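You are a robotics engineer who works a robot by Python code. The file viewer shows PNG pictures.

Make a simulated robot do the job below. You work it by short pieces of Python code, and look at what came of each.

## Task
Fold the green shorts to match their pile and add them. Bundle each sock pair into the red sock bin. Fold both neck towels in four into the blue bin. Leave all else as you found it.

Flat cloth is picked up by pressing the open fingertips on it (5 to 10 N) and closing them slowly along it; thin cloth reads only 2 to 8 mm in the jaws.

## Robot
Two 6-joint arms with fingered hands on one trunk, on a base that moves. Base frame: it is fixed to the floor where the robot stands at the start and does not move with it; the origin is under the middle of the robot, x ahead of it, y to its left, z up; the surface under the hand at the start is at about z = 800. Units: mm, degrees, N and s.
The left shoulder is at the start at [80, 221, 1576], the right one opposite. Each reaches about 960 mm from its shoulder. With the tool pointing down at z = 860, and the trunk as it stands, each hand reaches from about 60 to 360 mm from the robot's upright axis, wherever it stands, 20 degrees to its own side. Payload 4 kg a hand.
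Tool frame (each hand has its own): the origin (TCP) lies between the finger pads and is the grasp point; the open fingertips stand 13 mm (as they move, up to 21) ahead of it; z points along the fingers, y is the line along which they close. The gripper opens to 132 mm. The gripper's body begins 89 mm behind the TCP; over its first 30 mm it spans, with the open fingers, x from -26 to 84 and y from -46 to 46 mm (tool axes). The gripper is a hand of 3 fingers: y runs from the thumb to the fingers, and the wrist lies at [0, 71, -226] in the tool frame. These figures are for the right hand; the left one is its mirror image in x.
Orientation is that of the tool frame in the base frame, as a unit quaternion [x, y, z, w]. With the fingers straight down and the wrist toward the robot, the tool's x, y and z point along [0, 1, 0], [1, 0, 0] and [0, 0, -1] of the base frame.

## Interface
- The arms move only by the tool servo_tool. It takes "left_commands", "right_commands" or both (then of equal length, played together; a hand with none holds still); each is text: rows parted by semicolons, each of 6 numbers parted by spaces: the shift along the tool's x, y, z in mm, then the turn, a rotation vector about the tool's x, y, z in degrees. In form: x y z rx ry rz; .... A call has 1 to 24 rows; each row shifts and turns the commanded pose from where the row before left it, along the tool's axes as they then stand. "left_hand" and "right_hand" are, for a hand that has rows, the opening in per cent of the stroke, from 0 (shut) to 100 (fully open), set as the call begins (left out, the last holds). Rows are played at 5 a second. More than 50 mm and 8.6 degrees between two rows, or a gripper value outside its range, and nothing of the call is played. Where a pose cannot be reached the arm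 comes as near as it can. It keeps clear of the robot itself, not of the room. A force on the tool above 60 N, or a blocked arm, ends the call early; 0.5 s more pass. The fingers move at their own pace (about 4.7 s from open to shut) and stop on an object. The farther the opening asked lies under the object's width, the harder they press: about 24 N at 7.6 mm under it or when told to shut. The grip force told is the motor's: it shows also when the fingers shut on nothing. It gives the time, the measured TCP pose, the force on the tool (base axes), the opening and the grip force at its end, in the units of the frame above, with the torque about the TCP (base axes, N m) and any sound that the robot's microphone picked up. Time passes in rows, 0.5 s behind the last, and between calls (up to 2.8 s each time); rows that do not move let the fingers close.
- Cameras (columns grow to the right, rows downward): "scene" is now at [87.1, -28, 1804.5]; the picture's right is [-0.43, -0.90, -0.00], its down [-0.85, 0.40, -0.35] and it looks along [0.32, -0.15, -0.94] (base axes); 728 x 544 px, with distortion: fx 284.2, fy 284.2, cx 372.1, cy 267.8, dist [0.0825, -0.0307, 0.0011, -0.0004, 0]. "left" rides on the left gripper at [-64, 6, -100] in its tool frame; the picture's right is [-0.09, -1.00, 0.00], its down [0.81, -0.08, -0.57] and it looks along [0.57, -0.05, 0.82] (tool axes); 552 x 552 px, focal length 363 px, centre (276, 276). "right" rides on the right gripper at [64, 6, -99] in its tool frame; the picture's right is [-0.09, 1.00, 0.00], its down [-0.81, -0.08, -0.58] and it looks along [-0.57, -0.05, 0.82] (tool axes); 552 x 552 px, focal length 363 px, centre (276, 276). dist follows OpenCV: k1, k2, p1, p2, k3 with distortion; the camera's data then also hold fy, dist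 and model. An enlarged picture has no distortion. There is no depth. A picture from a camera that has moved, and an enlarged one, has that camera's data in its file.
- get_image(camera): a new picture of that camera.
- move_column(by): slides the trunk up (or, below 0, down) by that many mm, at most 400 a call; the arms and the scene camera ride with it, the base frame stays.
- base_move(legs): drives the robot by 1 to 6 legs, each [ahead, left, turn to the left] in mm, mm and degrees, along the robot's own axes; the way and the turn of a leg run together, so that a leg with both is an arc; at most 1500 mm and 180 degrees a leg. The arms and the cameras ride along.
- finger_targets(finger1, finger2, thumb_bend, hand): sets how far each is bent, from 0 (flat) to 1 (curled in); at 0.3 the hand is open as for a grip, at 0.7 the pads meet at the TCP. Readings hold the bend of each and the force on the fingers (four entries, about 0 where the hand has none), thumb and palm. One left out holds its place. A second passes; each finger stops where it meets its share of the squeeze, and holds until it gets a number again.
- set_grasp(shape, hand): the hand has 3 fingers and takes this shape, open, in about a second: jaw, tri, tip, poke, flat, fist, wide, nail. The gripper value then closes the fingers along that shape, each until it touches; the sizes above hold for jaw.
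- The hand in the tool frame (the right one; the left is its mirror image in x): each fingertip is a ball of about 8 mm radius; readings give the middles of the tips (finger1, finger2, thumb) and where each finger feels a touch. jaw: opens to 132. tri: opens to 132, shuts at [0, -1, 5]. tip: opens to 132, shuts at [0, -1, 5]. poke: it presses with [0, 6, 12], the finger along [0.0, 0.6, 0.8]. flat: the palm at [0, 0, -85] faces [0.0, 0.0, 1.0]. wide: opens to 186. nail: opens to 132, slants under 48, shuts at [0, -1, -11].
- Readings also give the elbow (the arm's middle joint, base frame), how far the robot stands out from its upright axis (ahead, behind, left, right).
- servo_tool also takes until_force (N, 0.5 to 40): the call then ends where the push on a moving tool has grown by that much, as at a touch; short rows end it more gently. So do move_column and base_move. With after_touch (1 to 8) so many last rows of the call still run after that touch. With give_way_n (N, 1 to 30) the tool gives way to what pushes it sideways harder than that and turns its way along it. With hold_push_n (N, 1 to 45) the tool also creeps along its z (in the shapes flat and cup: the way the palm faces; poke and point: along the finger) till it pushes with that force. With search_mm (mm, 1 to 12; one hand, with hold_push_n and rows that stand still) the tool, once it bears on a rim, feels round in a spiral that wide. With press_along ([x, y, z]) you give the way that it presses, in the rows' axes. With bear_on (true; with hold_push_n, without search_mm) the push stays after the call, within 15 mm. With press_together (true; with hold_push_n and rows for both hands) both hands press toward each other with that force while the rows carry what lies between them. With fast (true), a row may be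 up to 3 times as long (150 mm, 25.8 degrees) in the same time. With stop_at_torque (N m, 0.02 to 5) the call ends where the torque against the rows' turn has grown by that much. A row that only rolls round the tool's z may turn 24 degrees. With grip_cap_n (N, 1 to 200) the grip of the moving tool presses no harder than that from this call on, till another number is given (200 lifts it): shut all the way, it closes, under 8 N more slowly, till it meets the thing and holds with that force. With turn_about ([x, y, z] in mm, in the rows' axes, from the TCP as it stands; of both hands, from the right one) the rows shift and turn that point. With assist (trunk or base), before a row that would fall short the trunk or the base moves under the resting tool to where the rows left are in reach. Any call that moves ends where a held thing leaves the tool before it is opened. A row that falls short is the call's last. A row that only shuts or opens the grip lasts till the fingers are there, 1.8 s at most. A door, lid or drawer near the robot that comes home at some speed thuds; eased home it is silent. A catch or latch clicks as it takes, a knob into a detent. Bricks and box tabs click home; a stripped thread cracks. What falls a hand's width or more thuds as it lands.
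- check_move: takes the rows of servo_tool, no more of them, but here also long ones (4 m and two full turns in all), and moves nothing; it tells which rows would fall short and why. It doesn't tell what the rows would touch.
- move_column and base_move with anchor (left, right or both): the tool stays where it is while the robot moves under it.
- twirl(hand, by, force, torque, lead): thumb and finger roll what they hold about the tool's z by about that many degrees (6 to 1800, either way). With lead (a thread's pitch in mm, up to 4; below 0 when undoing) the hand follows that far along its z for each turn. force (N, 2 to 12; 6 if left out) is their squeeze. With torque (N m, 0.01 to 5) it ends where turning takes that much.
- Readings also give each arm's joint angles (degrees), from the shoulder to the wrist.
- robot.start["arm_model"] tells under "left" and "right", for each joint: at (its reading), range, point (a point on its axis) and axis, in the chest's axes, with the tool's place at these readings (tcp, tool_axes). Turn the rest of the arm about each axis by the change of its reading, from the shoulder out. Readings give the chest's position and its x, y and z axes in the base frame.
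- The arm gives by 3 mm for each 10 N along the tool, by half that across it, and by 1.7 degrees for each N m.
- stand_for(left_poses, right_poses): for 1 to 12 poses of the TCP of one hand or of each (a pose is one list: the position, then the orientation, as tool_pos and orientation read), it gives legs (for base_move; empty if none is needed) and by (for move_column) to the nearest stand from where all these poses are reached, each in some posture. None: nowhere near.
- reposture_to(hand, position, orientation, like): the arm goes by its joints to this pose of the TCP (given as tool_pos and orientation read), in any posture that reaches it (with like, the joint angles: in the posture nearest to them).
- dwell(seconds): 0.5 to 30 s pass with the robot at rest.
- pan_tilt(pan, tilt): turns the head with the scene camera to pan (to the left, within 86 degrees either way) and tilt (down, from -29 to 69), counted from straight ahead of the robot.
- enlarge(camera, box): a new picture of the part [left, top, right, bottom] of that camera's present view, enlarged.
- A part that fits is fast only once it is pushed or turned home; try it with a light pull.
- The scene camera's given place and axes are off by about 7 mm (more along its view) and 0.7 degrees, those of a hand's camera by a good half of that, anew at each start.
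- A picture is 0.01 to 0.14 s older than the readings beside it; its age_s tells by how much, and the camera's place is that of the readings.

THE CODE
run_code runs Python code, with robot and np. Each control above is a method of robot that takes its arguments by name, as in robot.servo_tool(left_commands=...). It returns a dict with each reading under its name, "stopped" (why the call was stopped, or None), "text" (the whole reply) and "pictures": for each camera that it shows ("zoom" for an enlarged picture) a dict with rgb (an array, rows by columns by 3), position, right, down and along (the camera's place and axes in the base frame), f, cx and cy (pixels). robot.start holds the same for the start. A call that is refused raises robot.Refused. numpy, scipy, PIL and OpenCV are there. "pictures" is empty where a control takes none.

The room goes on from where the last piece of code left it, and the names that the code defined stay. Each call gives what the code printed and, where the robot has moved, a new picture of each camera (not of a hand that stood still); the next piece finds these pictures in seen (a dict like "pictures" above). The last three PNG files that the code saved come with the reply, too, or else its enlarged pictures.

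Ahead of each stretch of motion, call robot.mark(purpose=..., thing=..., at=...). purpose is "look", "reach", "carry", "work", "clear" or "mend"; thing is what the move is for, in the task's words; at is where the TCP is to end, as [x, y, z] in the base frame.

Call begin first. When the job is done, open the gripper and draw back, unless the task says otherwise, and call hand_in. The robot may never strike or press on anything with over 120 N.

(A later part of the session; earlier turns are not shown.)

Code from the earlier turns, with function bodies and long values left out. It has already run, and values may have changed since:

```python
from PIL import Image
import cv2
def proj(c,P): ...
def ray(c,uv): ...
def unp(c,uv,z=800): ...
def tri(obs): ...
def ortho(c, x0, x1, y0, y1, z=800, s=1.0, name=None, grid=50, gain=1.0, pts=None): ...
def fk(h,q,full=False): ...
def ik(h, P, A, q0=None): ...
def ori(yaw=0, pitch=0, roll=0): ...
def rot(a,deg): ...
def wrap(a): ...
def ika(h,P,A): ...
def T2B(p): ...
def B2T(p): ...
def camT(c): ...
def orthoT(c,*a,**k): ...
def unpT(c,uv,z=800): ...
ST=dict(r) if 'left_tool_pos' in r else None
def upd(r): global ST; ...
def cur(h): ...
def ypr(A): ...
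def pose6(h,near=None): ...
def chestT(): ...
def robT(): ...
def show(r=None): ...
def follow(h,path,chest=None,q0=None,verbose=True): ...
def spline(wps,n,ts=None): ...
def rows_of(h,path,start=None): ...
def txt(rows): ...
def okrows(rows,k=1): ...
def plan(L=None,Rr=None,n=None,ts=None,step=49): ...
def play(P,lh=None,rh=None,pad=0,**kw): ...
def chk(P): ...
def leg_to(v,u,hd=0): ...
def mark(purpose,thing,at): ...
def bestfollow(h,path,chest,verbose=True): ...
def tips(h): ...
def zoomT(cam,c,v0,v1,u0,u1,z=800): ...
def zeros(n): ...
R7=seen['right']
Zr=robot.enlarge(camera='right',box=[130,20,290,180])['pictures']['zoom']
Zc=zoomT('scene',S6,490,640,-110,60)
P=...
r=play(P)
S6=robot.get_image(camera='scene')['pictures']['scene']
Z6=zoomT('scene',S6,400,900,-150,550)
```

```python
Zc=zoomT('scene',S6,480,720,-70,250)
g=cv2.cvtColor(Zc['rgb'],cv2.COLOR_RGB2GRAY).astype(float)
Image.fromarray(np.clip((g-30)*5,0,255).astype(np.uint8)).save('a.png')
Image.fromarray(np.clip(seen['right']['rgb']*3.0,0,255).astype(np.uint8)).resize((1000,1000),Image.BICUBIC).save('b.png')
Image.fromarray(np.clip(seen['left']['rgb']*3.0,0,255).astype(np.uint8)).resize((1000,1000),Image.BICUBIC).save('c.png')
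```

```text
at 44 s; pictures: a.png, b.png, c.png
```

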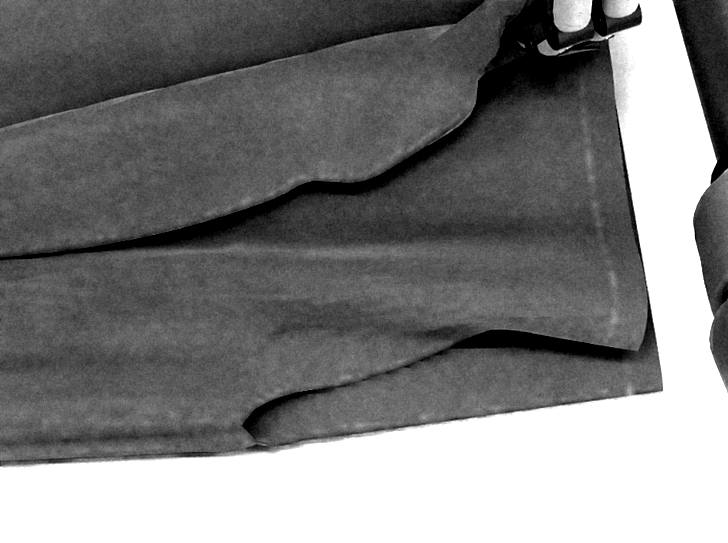

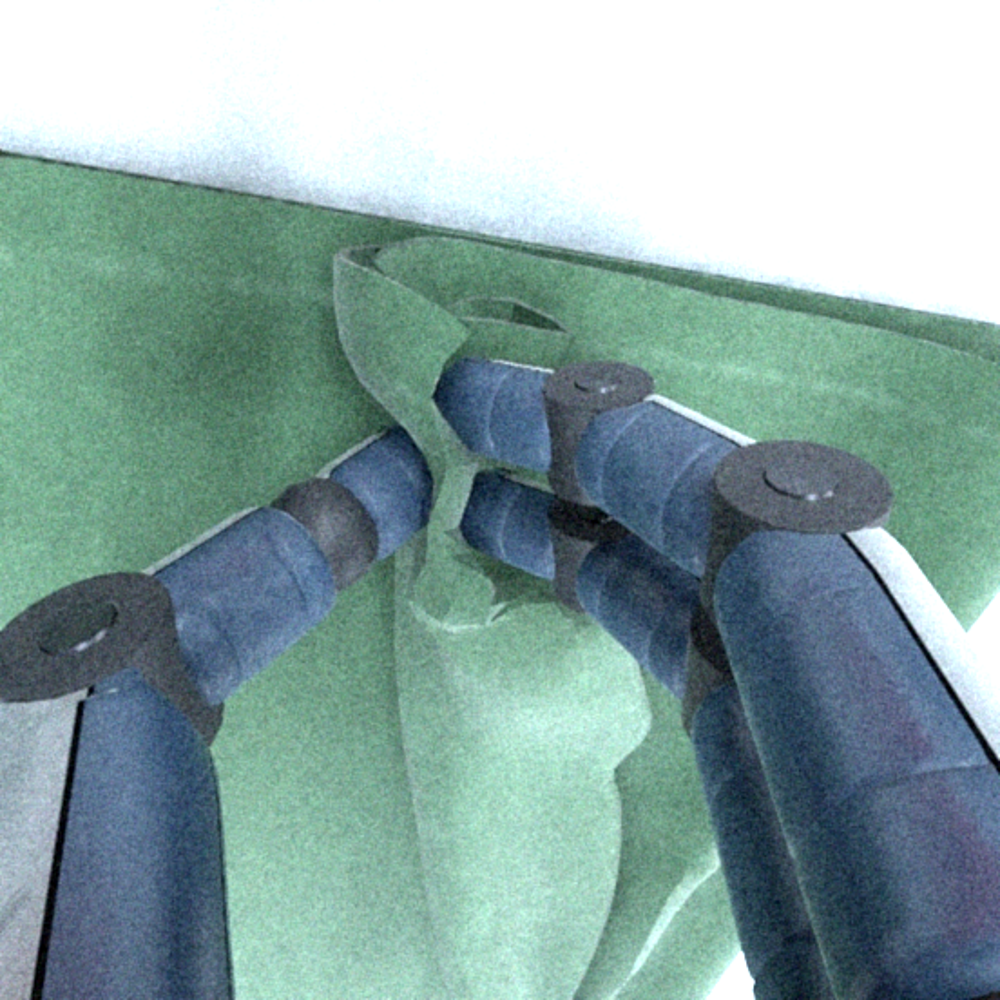

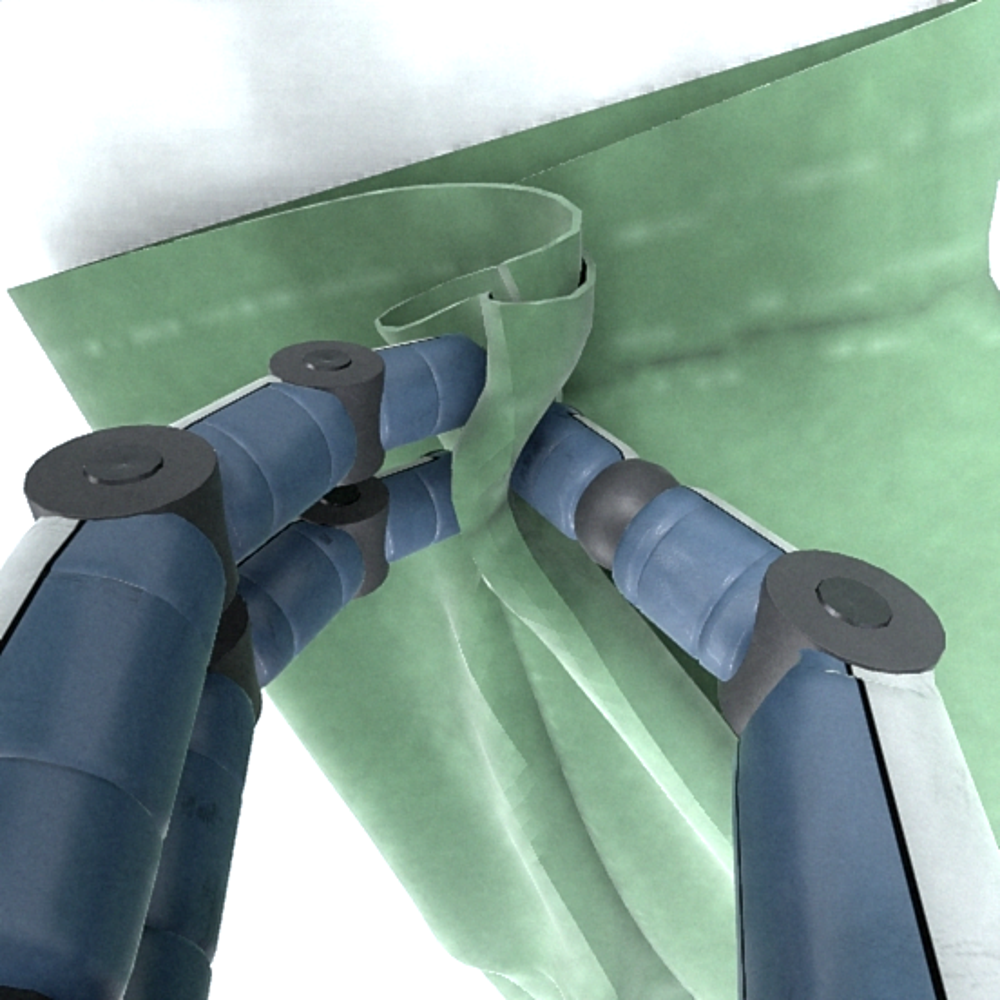

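```python
mark("work","green shorts, leg on leg",[735,6,842])
P=plan(L=[[618,403,842,160,14,0]],Rr=[[735,5,842,-160,11,0]],n=4)
r=play(P); show(r)
S6=robot.get_image(camera='scene')['pictures']['scene']
Z6=zoomT('scene',S6,400,900,-150,550)
orthoT(Z6,400,900,-150,550,z=805,s=1.6,name='a.png',gain=2.4);
```

```text
stopped: None | sound []
t 44.8 robot [111.8 186.9  -0.2] cz 1515.9
left [618.1 402.5 841.7 160.2  14.2  -0.2] F [-1.5, -2.7, 0.1] w 0.9 g 24.3 q [-1, 5, 0, 80, 9, -61, 158]
right [ 735.3    5.5  841.4 -159.6   11.1    0.1] F [-1.0, 2.0, -1.0] w 7.6 g 23.2 q [-3, 25, 0, 52, 11, -50, 158]
at 45 s; pictures: scene, right, left, a.png
```

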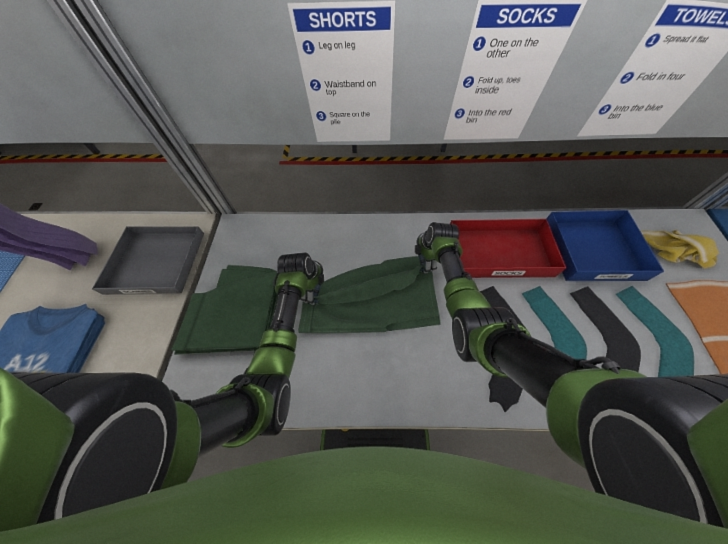

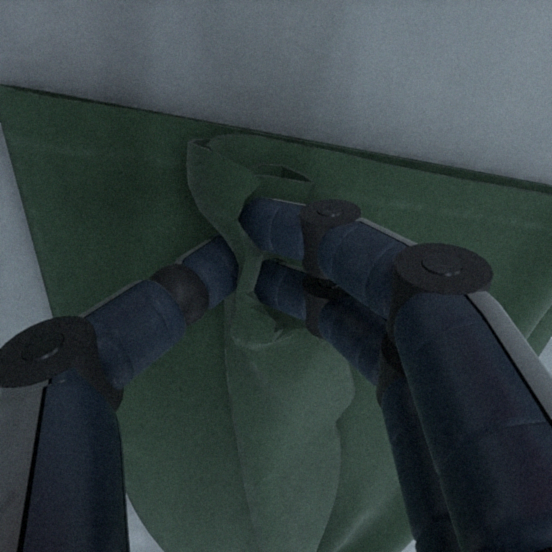

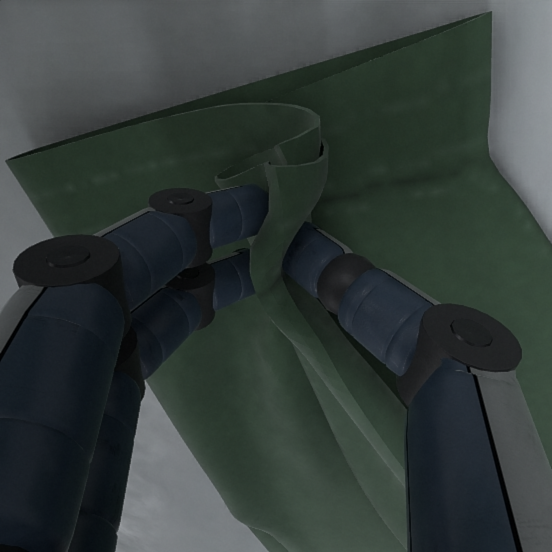

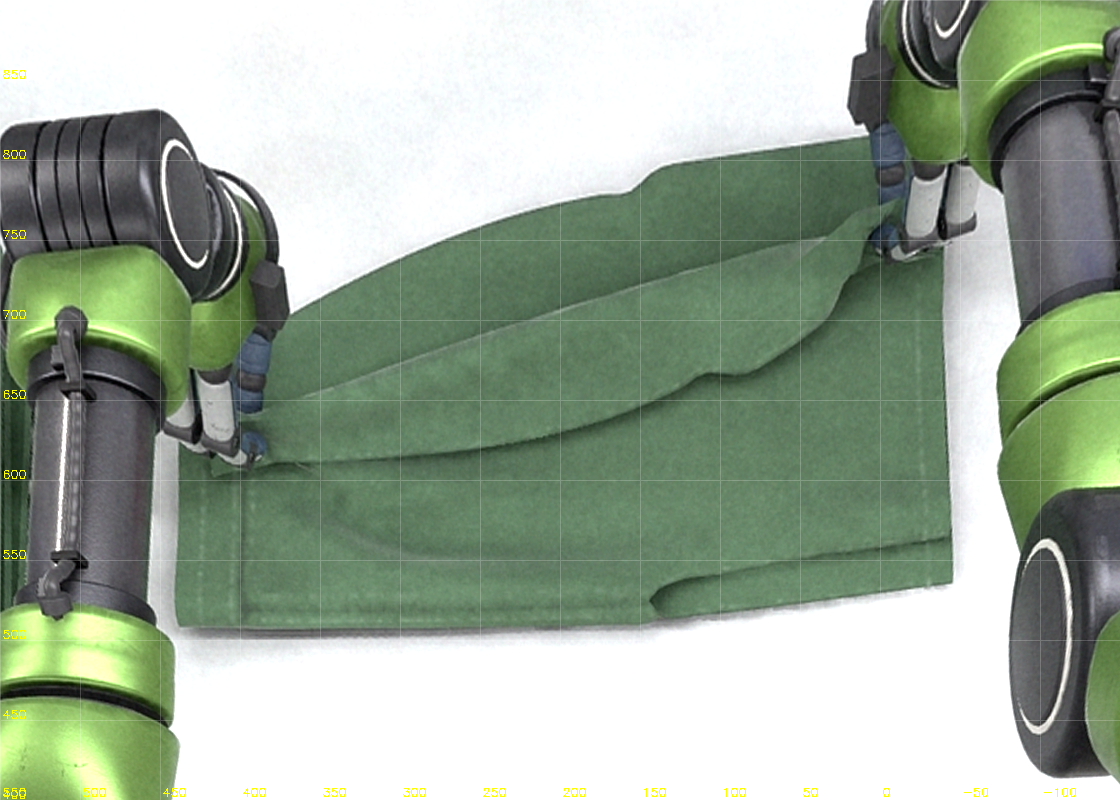

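```python
def release(h_ends,op=44,hold=4,n=None,ts=None):
    P=plan(L=h_ends.get('left'),Rr=h_ends.get('right'),n=n,ts=ts)
    P={h:np.vstack([np.repeat(pose6(h,p[0][3])[None],hold,0),p]) for h,p in P.items()}
    return play(P,lh=op if 'left' in P else None,rh=op if 'right' in P else None)
mark("clear","green shorts",[640,403,930])
r=release({'left':[[630,403,880,160,10,0],[635,403,930,160,0,0]],'right':[[745,5,880,-160,6,0],[735,5,930,-160,0,0]]},n=5); show(r)
def look(v0,v1,u0,u1,z=805,s=1.6,name='a.png',gain=2.2):
    global SC,ZC
    SC=robot.get_image(camera='scene')['pictures']['scene']
    ZC=zoomT('scene',SC,v0,v1,u0,u1,z)
    orthoT(ZC,v0,v1,u0,u1,z=z,s=s,name=name,gain=gain)
look(400,900,-150,550)
```

```text
stopped: None | sound []
t 48.5 robot [111.8 187.   -0.2] cz 1515.9
left [634.7 403.3 930.4 159.8  -0.2  -0. ] F [-0.2, -0.3, -0.4] w 58.5 g 0.0 q [3, -1, 0, 100, 16, -62, 154]
right [ 734.2    4.5  930.8 -160.3    0.1    0.1] F [0.2, -0.4, -0.3] w 57.5 g 0.1 q [-2, 14, 0, 81, 14, -58, 158]
at 49 s; pictures: scene, right, left, a.png
```

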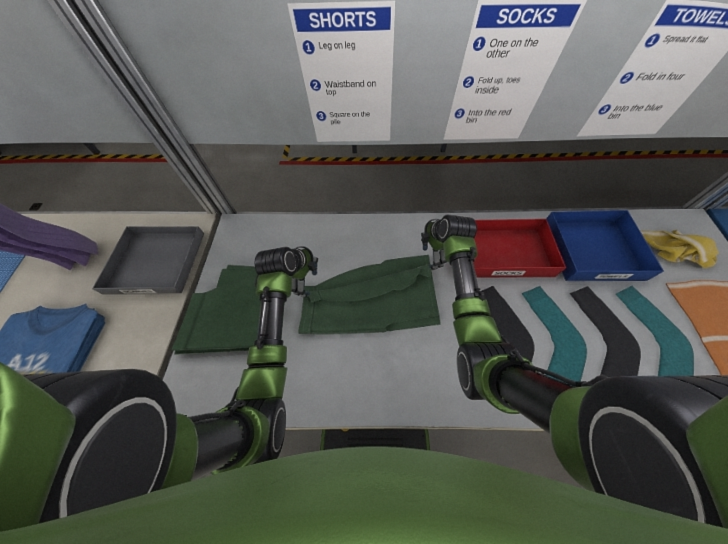

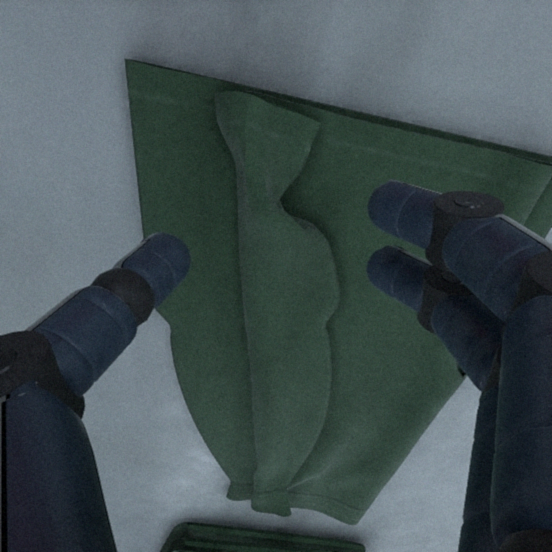

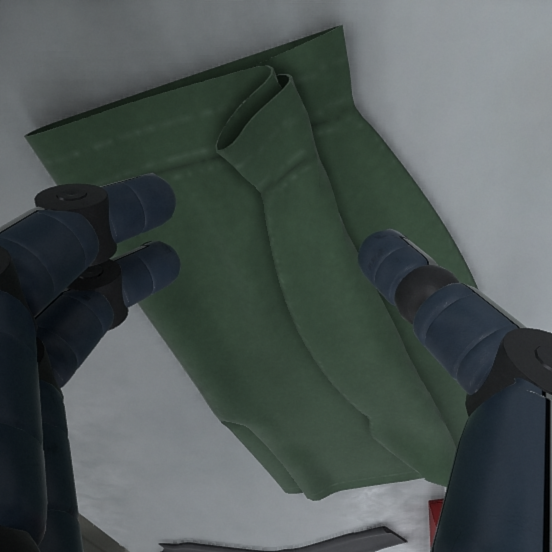

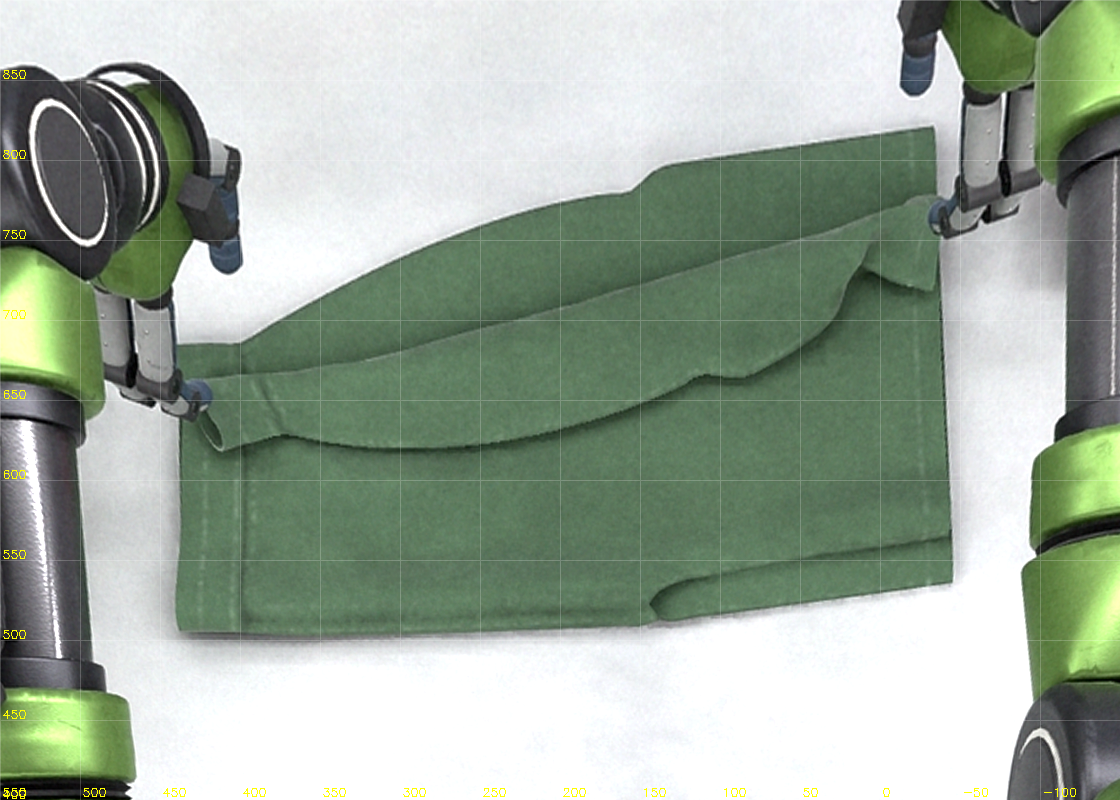

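```python
for cz in [1400,1340,1300]:
    ch=[112,187,cz]; print(cz)
    bestfollow('right',spline([[665,62,824,-68,0,0],[825,80,824,-75,0,0]],6),ch)
    bestfollow('right',spline([[665,62,824,-68,0,-10],[825,80,824,-75,0,-10]],6),ch)
    bestfollow('left',spline([[592,340,824,92,0,0],[750,355,824,100,0,0]],6),ch)
    bestfollow('right',spline([[765,178,820,-90,0,0],[765,178,1150,-90,0,0]],8),ch)
    bestfollow('left',spline([[535,168,820,90,0,0],[535,168,1150,90,0,0]],8),ch)
print(ori(-68,0,-10)[:,2])
```

```text
1400
right margins [12, 15, 18, 21, -99, -99] maxjump 12 end q [-4, 41, 0, 40, 39, -91, 73]
right margins [9, 13, 11, -99, -99, -99] maxjump 16 end q [-4, 46, 0, 29, 37, -95, 76]
left margins [19, 21, 23, 25, 27, 30] maxjump 7 end q [1, 28, 0, 63, 40, -85, 97]
right margins [33, 27, 22, 18, 13, 9, 6, 2] maxjump 7 end q [-13, 49, 0, 81, 43, -112, 127]
left margins [28, 22, 17, 11, 5, 0, -4, -9] maxjump 6 end q [-26, 27, 0, 127, 44, -124, 152]
1340
right margins [4, 7, 10, 14, 18, 3] maxjump 21 end q [-4, 56, 0, 22, 39, -87, 73]
right margins [1, 4, 8, 14, -99, -99] maxjump 15 end q [-4, 49, 0, 34, 38, -100, 82]
left margins [12, 13, 15, 17, 19, 22] maxjump 7 end q [1, 27, 0, 73, 40, -93, 103]
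right margins [25, 20, 16, 11, 8, 4, 1, -1] maxjump 5 end q [-13, 55, 0, 81, 44, -116, 131]
left margins [20, 14, 9, 3, -1, -6, -11, -15] maxjump 6 end q [-26, 36, 0, 127, 49, -130, 160]
1300
right margins [0, 2, 5, 9, 13, 18] maxjump 14 end q [-4, 51, 0, 38, 40, -96, 80]
right margins [-3, 0, 3, 8, 7, -99] maxjump 19 end q [-4, 57, 0, 25, 38, -99, 82]
left margins [7, 9, 10, 12, 15, 17] maxjump 6 end q [1, 28, 0, 78, 40, -97, 107]
right margins [20, 16, 12, 8, 4, 1, -1, -3] maxjump 4 end q [-13, 59, 0, 80, 46, -119, 133]
left margins [14, 9, 3, -1, -6, -11, -15, -18] maxjump 6 end q [-26, 42, 0, 126, 53, -134, 165]
[-0.16100379 -0.06504975 -0.98480775]
at 49 s; pictures: none, as the robot has not moved
```

```python
mark("reach","green shorts, turned-back edge",[592,338,840])
P=plan(L=[[592,338,990,91,0,0]],Rr=[[662,64,990,-68,0,5]])
chk(P)
r=play(P,lh=100,rh=100); 
r=upd(robot.move_column(by=-150)); show(r)
print(tips('left').round(),tips('right').round())
L8=robot.get_image(camera='left')['pictures']['left'];R8=robot.get_image(camera='right')['pictures']['right']
orthoT(ZC,400,900,-150,550,z=812,s=1.6,name='a.png',gain=2.2,pts=np.vstack([tips('left'),tips('right')])-[5,6,0]);
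```

```text
left margins [23, 29, 35, 40, 36, 32, 28, 24, 20, 16, 12] maxjump 6 end q [-1, 4, 0, 104, 41, -103, 103]
right margins [23, 32, 40, 41, 36, 31, 26, 20, 15, 10, 5] maxjump 10 end q [-2, 16, 0, 88, 42, -110, 81]
every row is in reach
left fingertips at the last pose, as now bent (base frame): [[651.0, 284.0, 984.0], [628.0, 287.0, 985.0], [630.0, 211.0, 986.0]]
right fingertips at the last pose, as now bent (base frame): [[685.0, -65.0, 985.0], [662.0, -71.0, 983.0], [656.0, 4.0, 986.0]]
stopped: None | sound []
t 53.7 robot [111.8 186.9  -0.2] cz 1365.9
left [592.8 338.2 840.4  91.   -0.    0.2] F [-0.1, 0.7, -0.1] w 131.9 g 0.1 q [0, 4, 0, 105, 41, -103, 103]
right [662.2  64.5 840.9 -68.1  -0.1   5.2] F [-0.7, -0.1, 0.4] w 131.7 g 0.2 q [-3, 15, 0, 90, 42, -110, 82]
[[603. 413. 836.]
 [580. 412. 835.]
 [594. 263. 836.]] [[701.   0. 837.]
 [679.  -8. 835.]
 [635. 134. 837.]]
at 54 s; pictures: scene, right, left, a.png
```

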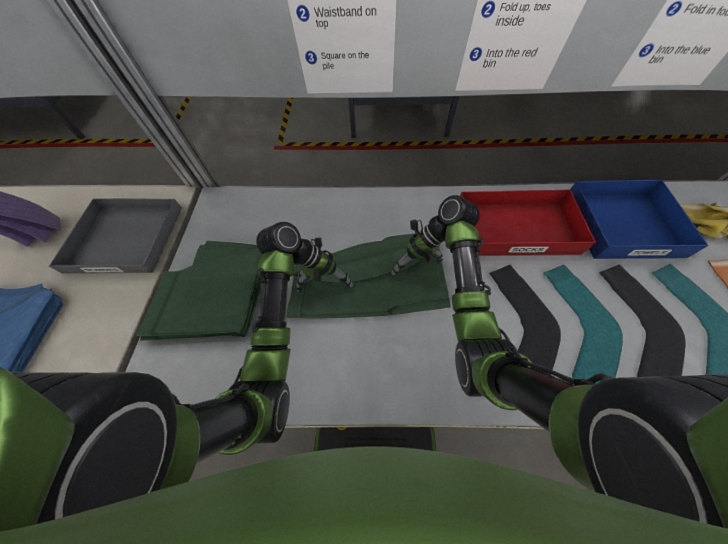

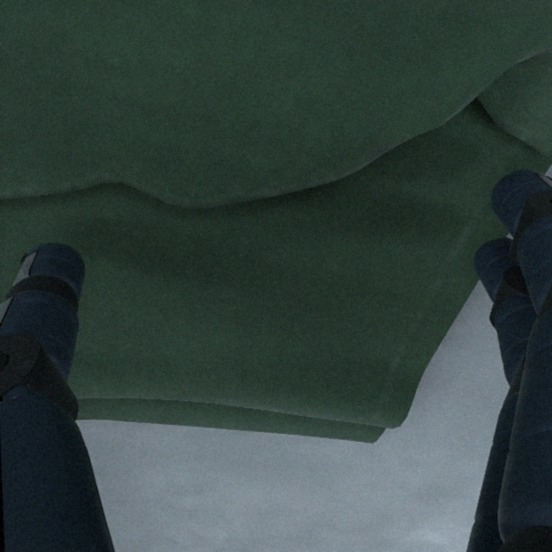

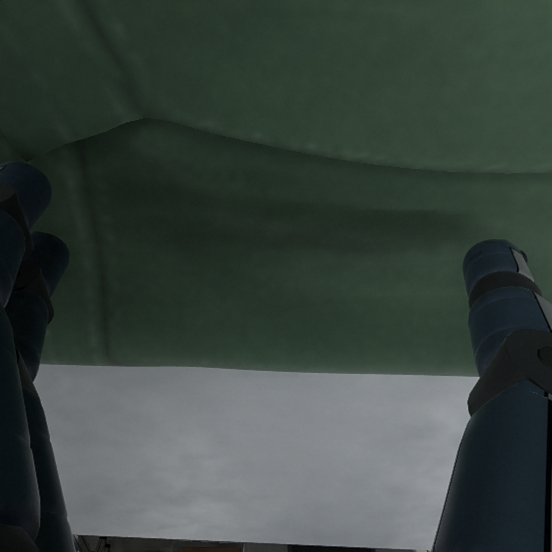

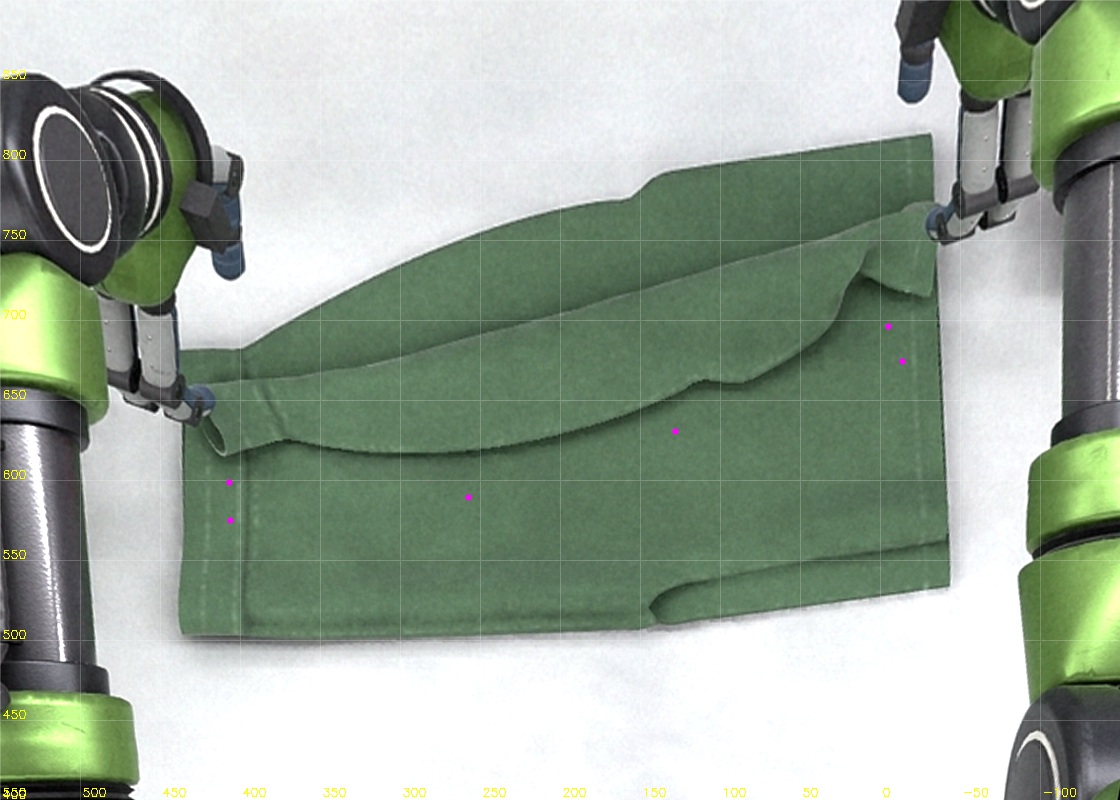

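```python
mark("reach","green shorts, turned-back edge",[586,338,821])
P=plan(L=[[586,338,826,91,0,0]],Rr=[[660,62,827,-68,0,5]],n=2)
r=play(P); show(r)
r=upd(robot.servo_tool(left_commands=zeros(6),right_commands=zeros(6),hold_push_n=3)); show(r)
print(ST.get('left_mean force'),ST.get('right_mean force'))
```

```text
stopped: None | sound []
t 54.7 robot [111.8 186.9  -0.2] cz 1366.0
left [585.4 338.2 826.   91.    0.   -0.2] F [-0.2, 0.7, 0.8] w 131.9 g 0.0 q [0, 2, 0, 105, 41, -101, 102]
right [660.2  61.8 825.6 -68.1  -0.1   5.1] F [-0.3, 0.2, 0.6] w 131.7 g 0.0 q [-2, 15, 0, 88, 42, -108, 80]
stopped: None | sound []
t 56.3 robot [111.8 186.9  -0.2] cz 1366.0
left [584.9 338.3 821.4  91.    0.1  -0.2] F [-0.5, 0.3, 1.2] w 131.9 g 0.0 q [0, 2, 0, 104, 41, -101, 101]
right [660.3  62.  820.4 -68.1  -0.1   5.2] F [0.0, -0.1, 0.9] w 131.7 g 0.1 q [-2, 15, 0, 87, 41, -108, 79]
[-0.09, 0.01, 0.7] [-0.43, 0.18, 0.41]
at 56 s; pictures: scene, right, left
```

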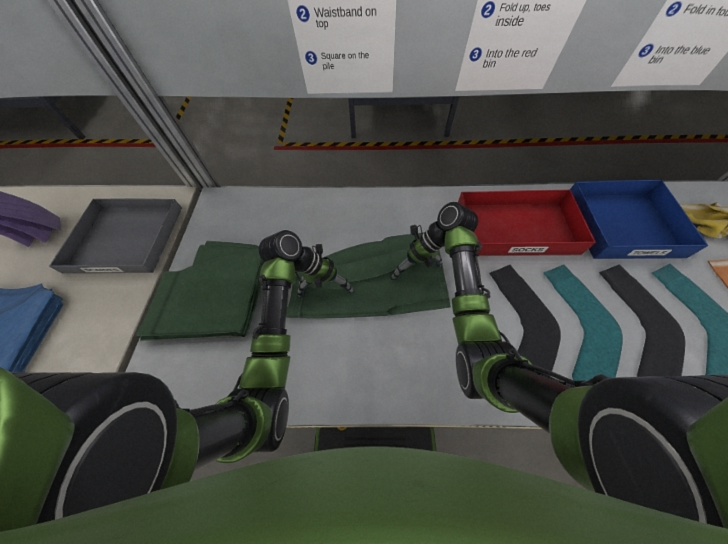

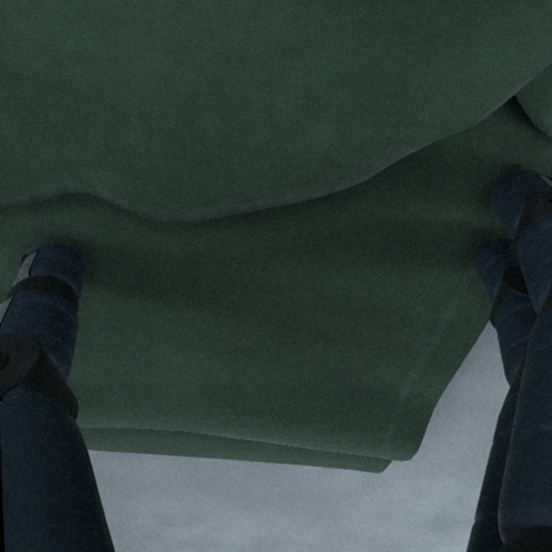

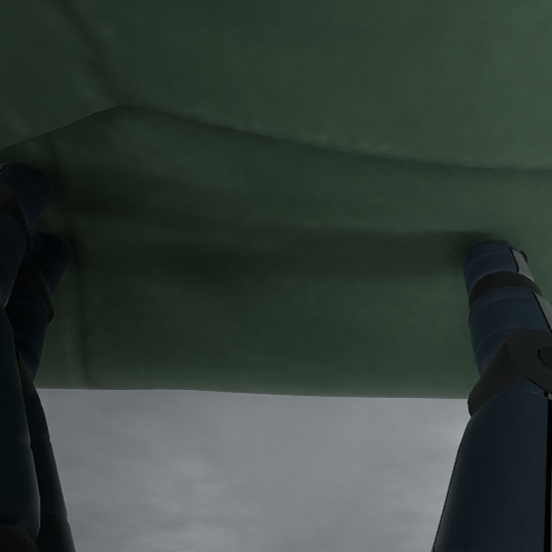

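```python
mark("work","green shorts, smooth the edge out",[750,352,826])
P=plan(L=[[596,338,825,91,0,0],[665,344,826,95,0,0]],Rr=[[670,63,825,-68,0,5],[735,70,826,-71,0,5]],n=8)
r=play(P); show(r)
look(400,900,-150,550,z=812)
```

```text
stopped: None | sound []
t 58.7 robot [111.8 186.9  -0.2] cz 1366.0
left [665.5 344.  825.6  95.1  -0.2   0.1] F [-0.4, 0.2, 0.0] w 131.9 g 0.2 q [1, 13, 0, 90, 40, -97, 102]
right [734.8  70.  825.6 -70.5   0.4   4.8] F [-1.3, 0.5, 0.8] w 131.7 g 0.1 q [-3, 27, 0, 70, 40, -102, 79]
at 59 s; pictures: scene, right, left, a.png
```

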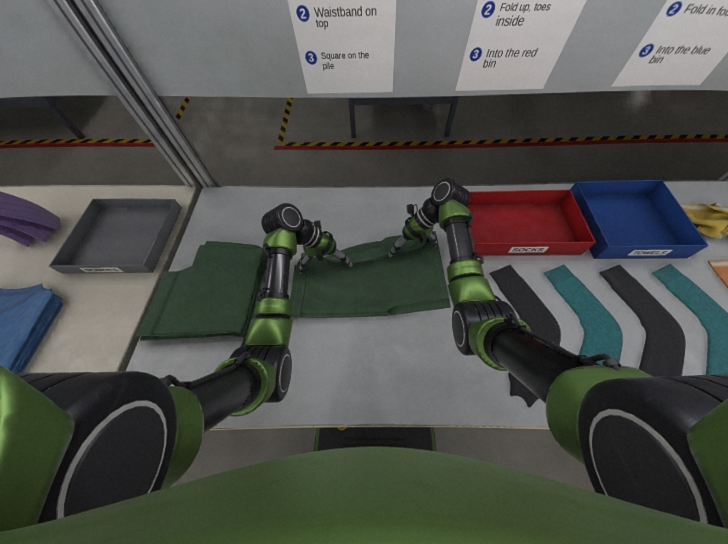

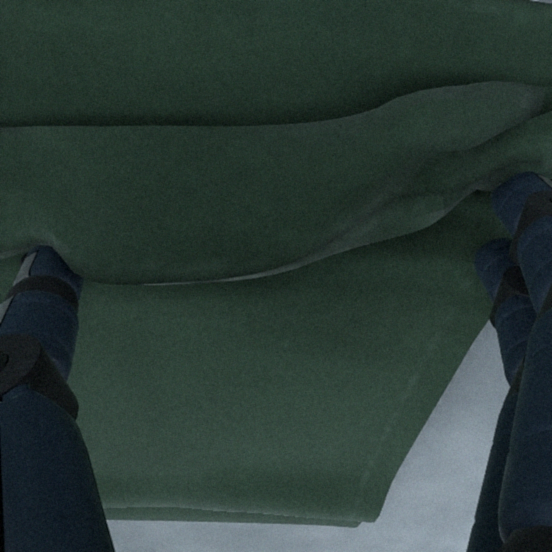

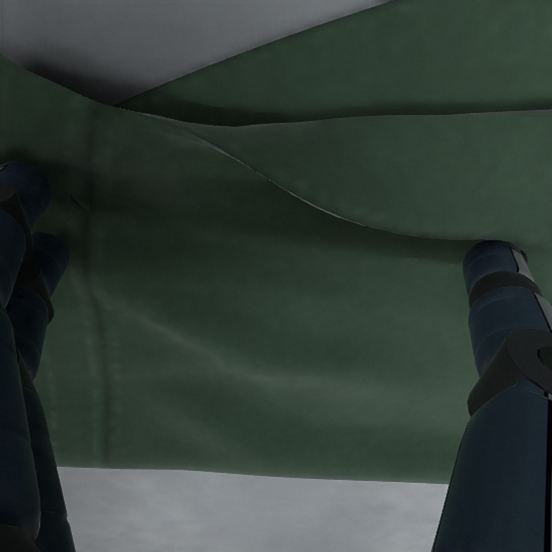

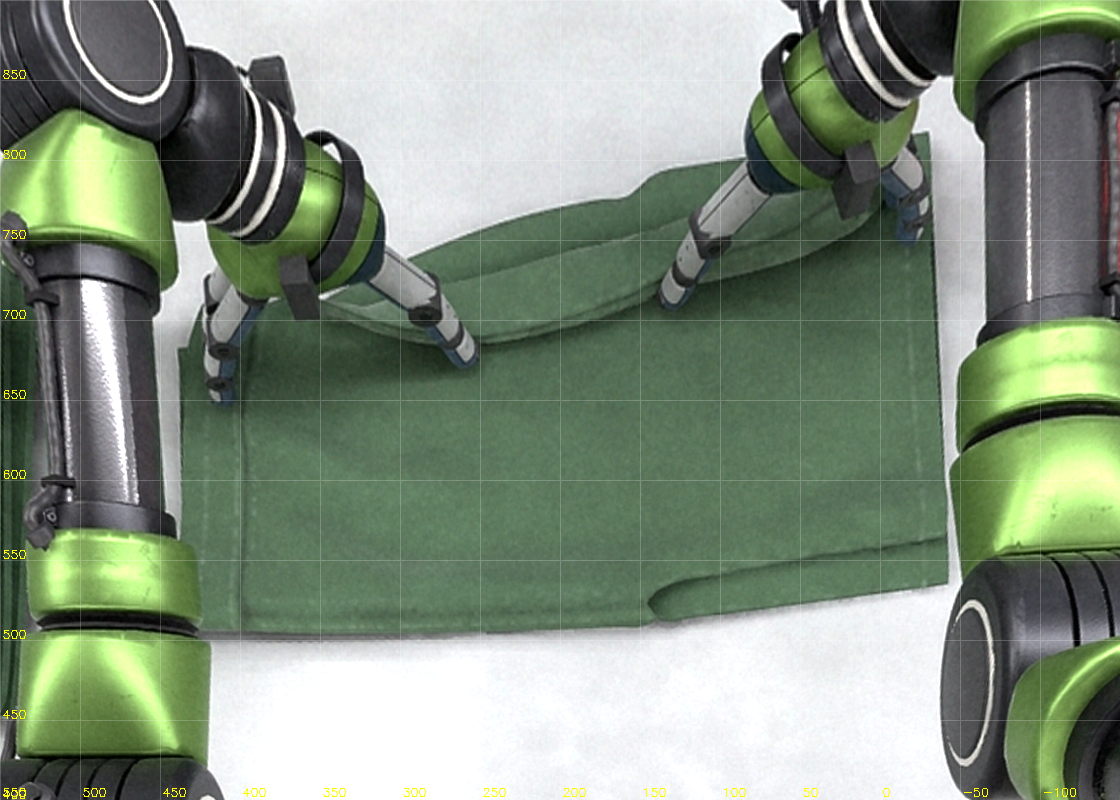

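```python
P=plan(L=[[750,350,826,100,0,0],[768,350,850,100,0,0],[755,340,890,97,0,0]],Rr=[[818,80,826,-75,0,7],[828,84,850,-76,0,9],[810,100,890,-80,0,7]],ts=[0,7,9,11],n=12)
ms=[follow(h,P[h])[0] for h in P]
if min(min(m) for m in ms)>0:
    r=play(P); show(r)
    look(400,900,-150,550,z=812)
```

```text
left margins [19, 20, 21, 22, 23, 24, 25, 25, 25, 23, 21, 17] maxjump 5 end q [0, 29, 0, 77, 40, -98, 106]
right margins [14, 16, 18, 20, 22, 23, 25, 24, 26, 25, 22, 20] maxjump 7 end q [-5, 38, 0, 61, 41, -95, 88]
stopped: None | sound []
t 62.8 robot [111.8 186.9  -0.2] cz 1366.0
left [754.8 339.5 891.1  96.9  -0.    0. ] F [0.4, 0.5, -0.4] w 131.9 g 0.1 q [0, 28, 0, 79, 40, -98, 106]
right [810.7  99.2 889.5 -80.3  -0.4   7. ] F [-0.3, 0.3, 0.0] w 131.7 g 0.1 q [-5, 38, 0, 62, 41, -95, 88]
at 63 s; pictures: scene, right, left, a.png
```

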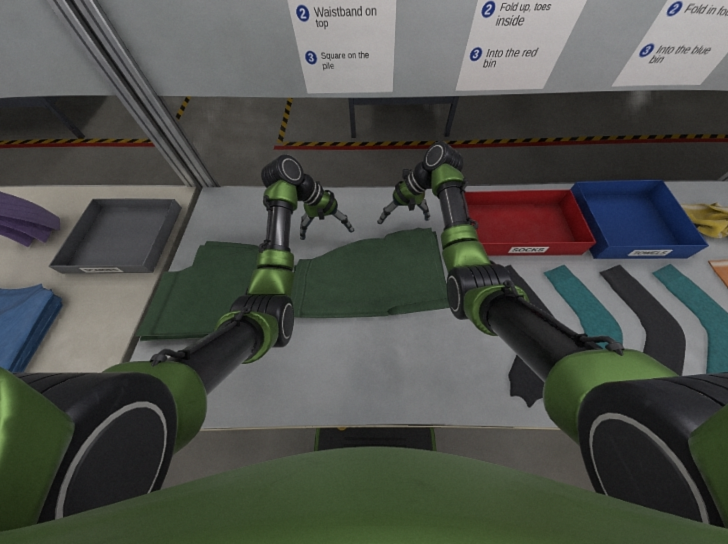

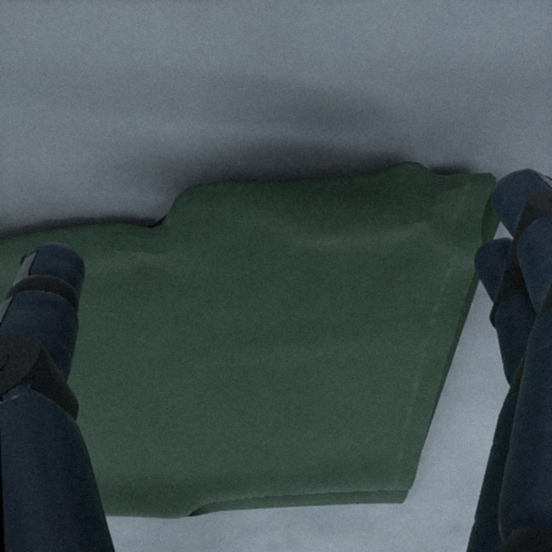

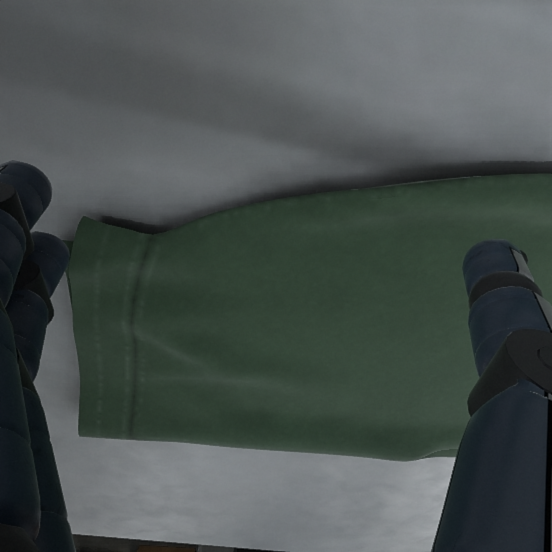

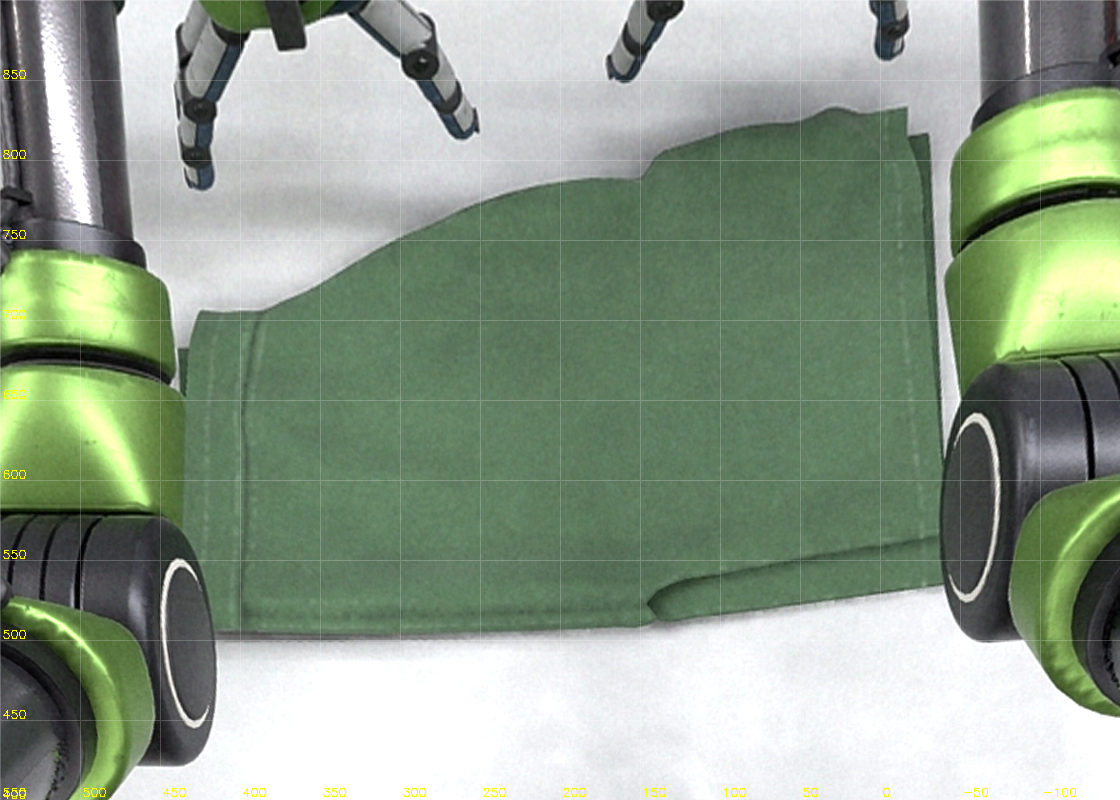

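```python
mark("reach","green shorts, cross-fold line",[560,171,826])
P=plan(L=[[640,250,885,93,0,0],[565,176,860,91,0,0],[560,171,826,91,0,0]],Rr=[[785,140,885,-85,0,4],[757,172,860,-89,0,0],[755,174,826,-89,0,0]],ts=[0,4,7,9],n=12)
chk(P)
r=play(P,lh=48,rh=48); show(r)
print(tips('left').round(),tips('right').round())
```

```text
left margins [16, 15, 15, 15, 16, 17, 18, 21, 23, 24, 26, 28] maxjump 5 end q [-25, 4, 0, 102, 35, -86, 120]
right margins [20, 21, 21, 22, 22, 23, 23, 24, 25, 27, 28, 30] maxjump 3 end q [-13, 33, 0, 60, 39, -84, 101]
every row is in reach
left fingertips at the last pose, as now bent (base frame): [[601.0, 160.0, 820.0], [577.0, 163.0, 820.0], [570.0, 14.0, 821.0]]
right fingertips at the last pose, as now bent (base frame): [[775.0, -12.0, 821.0], [751.0, -9.0, 821.0], [782.0, 137.0, 822.0]]
stopped: None | sound []
t 65.8 robot [111.8 187.   -0.2] cz 1366.0
left [560.6 171.1 825.8  91.    0.4  -0.1] F [0.0, -0.1, 1.1] w 63.1 g 0.0 q [-25, 4, 0, 102, 35, -87, 120]
right [754.5 173.8 825.7 -88.9   0.1  -0.3] F [-0.4, -0.6, 0.2] w 63.0 g 0.0 q [-13, 33, 0, 61, 39, -85, 102]
[[572. 210. 821.]
 [548. 209. 821.]
 [560. 129. 822.]] [[768. 135. 821.]
 [743. 134. 821.]
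 [754. 215. 822.]]
at 66 s; pictures: scene, right, left
```

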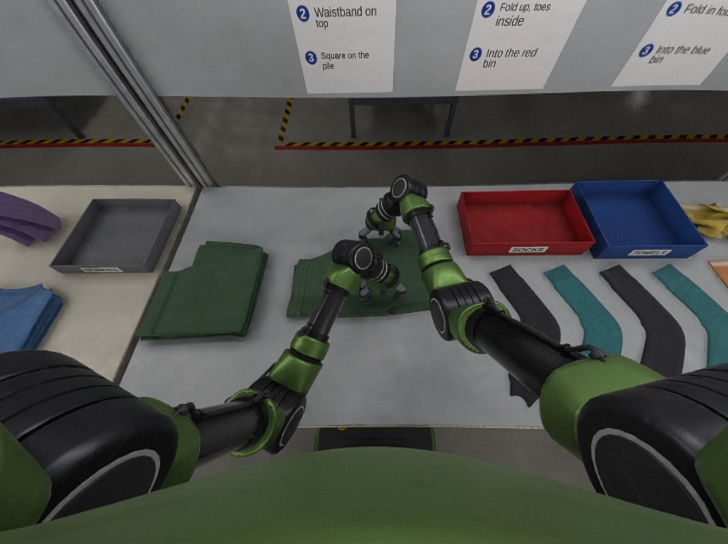

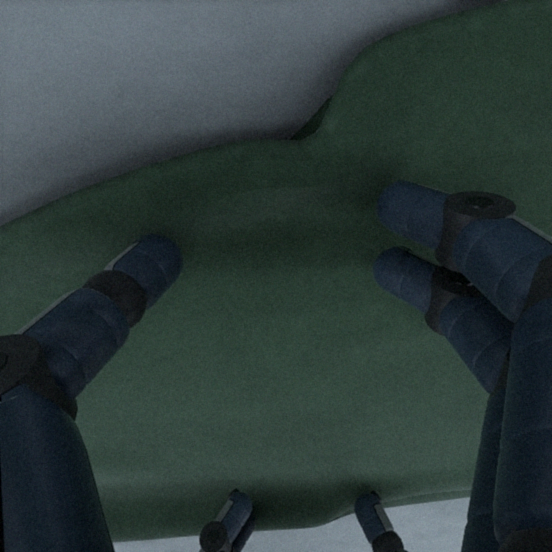

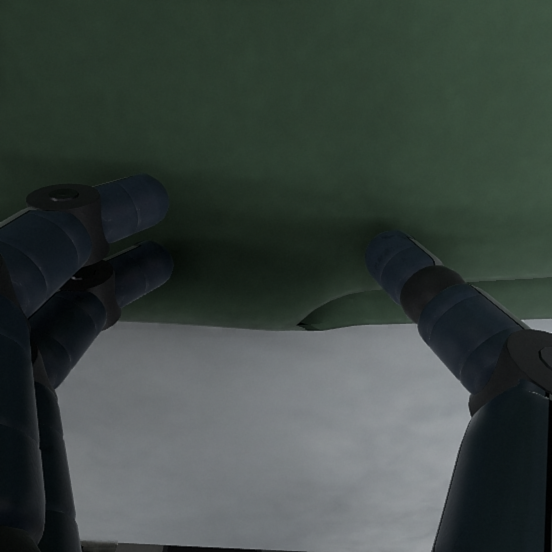

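```python
def pinch(hs,f=8,n1=6,n2=10):
    r=upd(robot.servo_tool(**{h+'_commands':zeros(n1) for h in hs},hold_push_n=f)); show(r)
    r=upd(robot.servo_tool(**{h+'_commands':zeros(n2) for h in hs},**{h+'_hand':0 for h in hs},hold_push_n=f)); show(r)
    return r
mark("reach","green shorts, cross-fold line",[560,171,817])
r=pinch(['left','right'])
look(400,900,-150,550,z=812)
```

```text
stopped: None | sound []
t 67.4 robot [111.8 187.   -0.2] cz 1366.2
left [560.1 170.7 817.1  91.    0.3  -0.3] F [0.6, 0.1, 7.9] w 63.1 g 0.0 q [-25, 4, 0, 101, 35, -85, 119]
right [754.9 174.4 817.5 -89.    0.2  -0.1] F [-2.5, 0.0, 9.7] w 62.9 g 0.1 q [-14, 33, 0, 58, 39, -83, 100]
stopped: None | sound []
t 73.1 robot [111.8 187.   -0.2] cz 1366.1
left [561.1 171.2 816.5  91.1   0.1  -0.5] F [0.4, 1.7, 8.5] w 8.8 g 24.0 q [-25, 4, 0, 101, 35, -85, 119]
right [754.9 173.7 817.5 -88.9   0.2  -0.1] F [-1.6, -1.0, 7.7] w 8.4 g 24.2 q [-13, 33, 0, 58, 39, -83, 100]
at 73 s; pictures: scene, right, left, a.png
```

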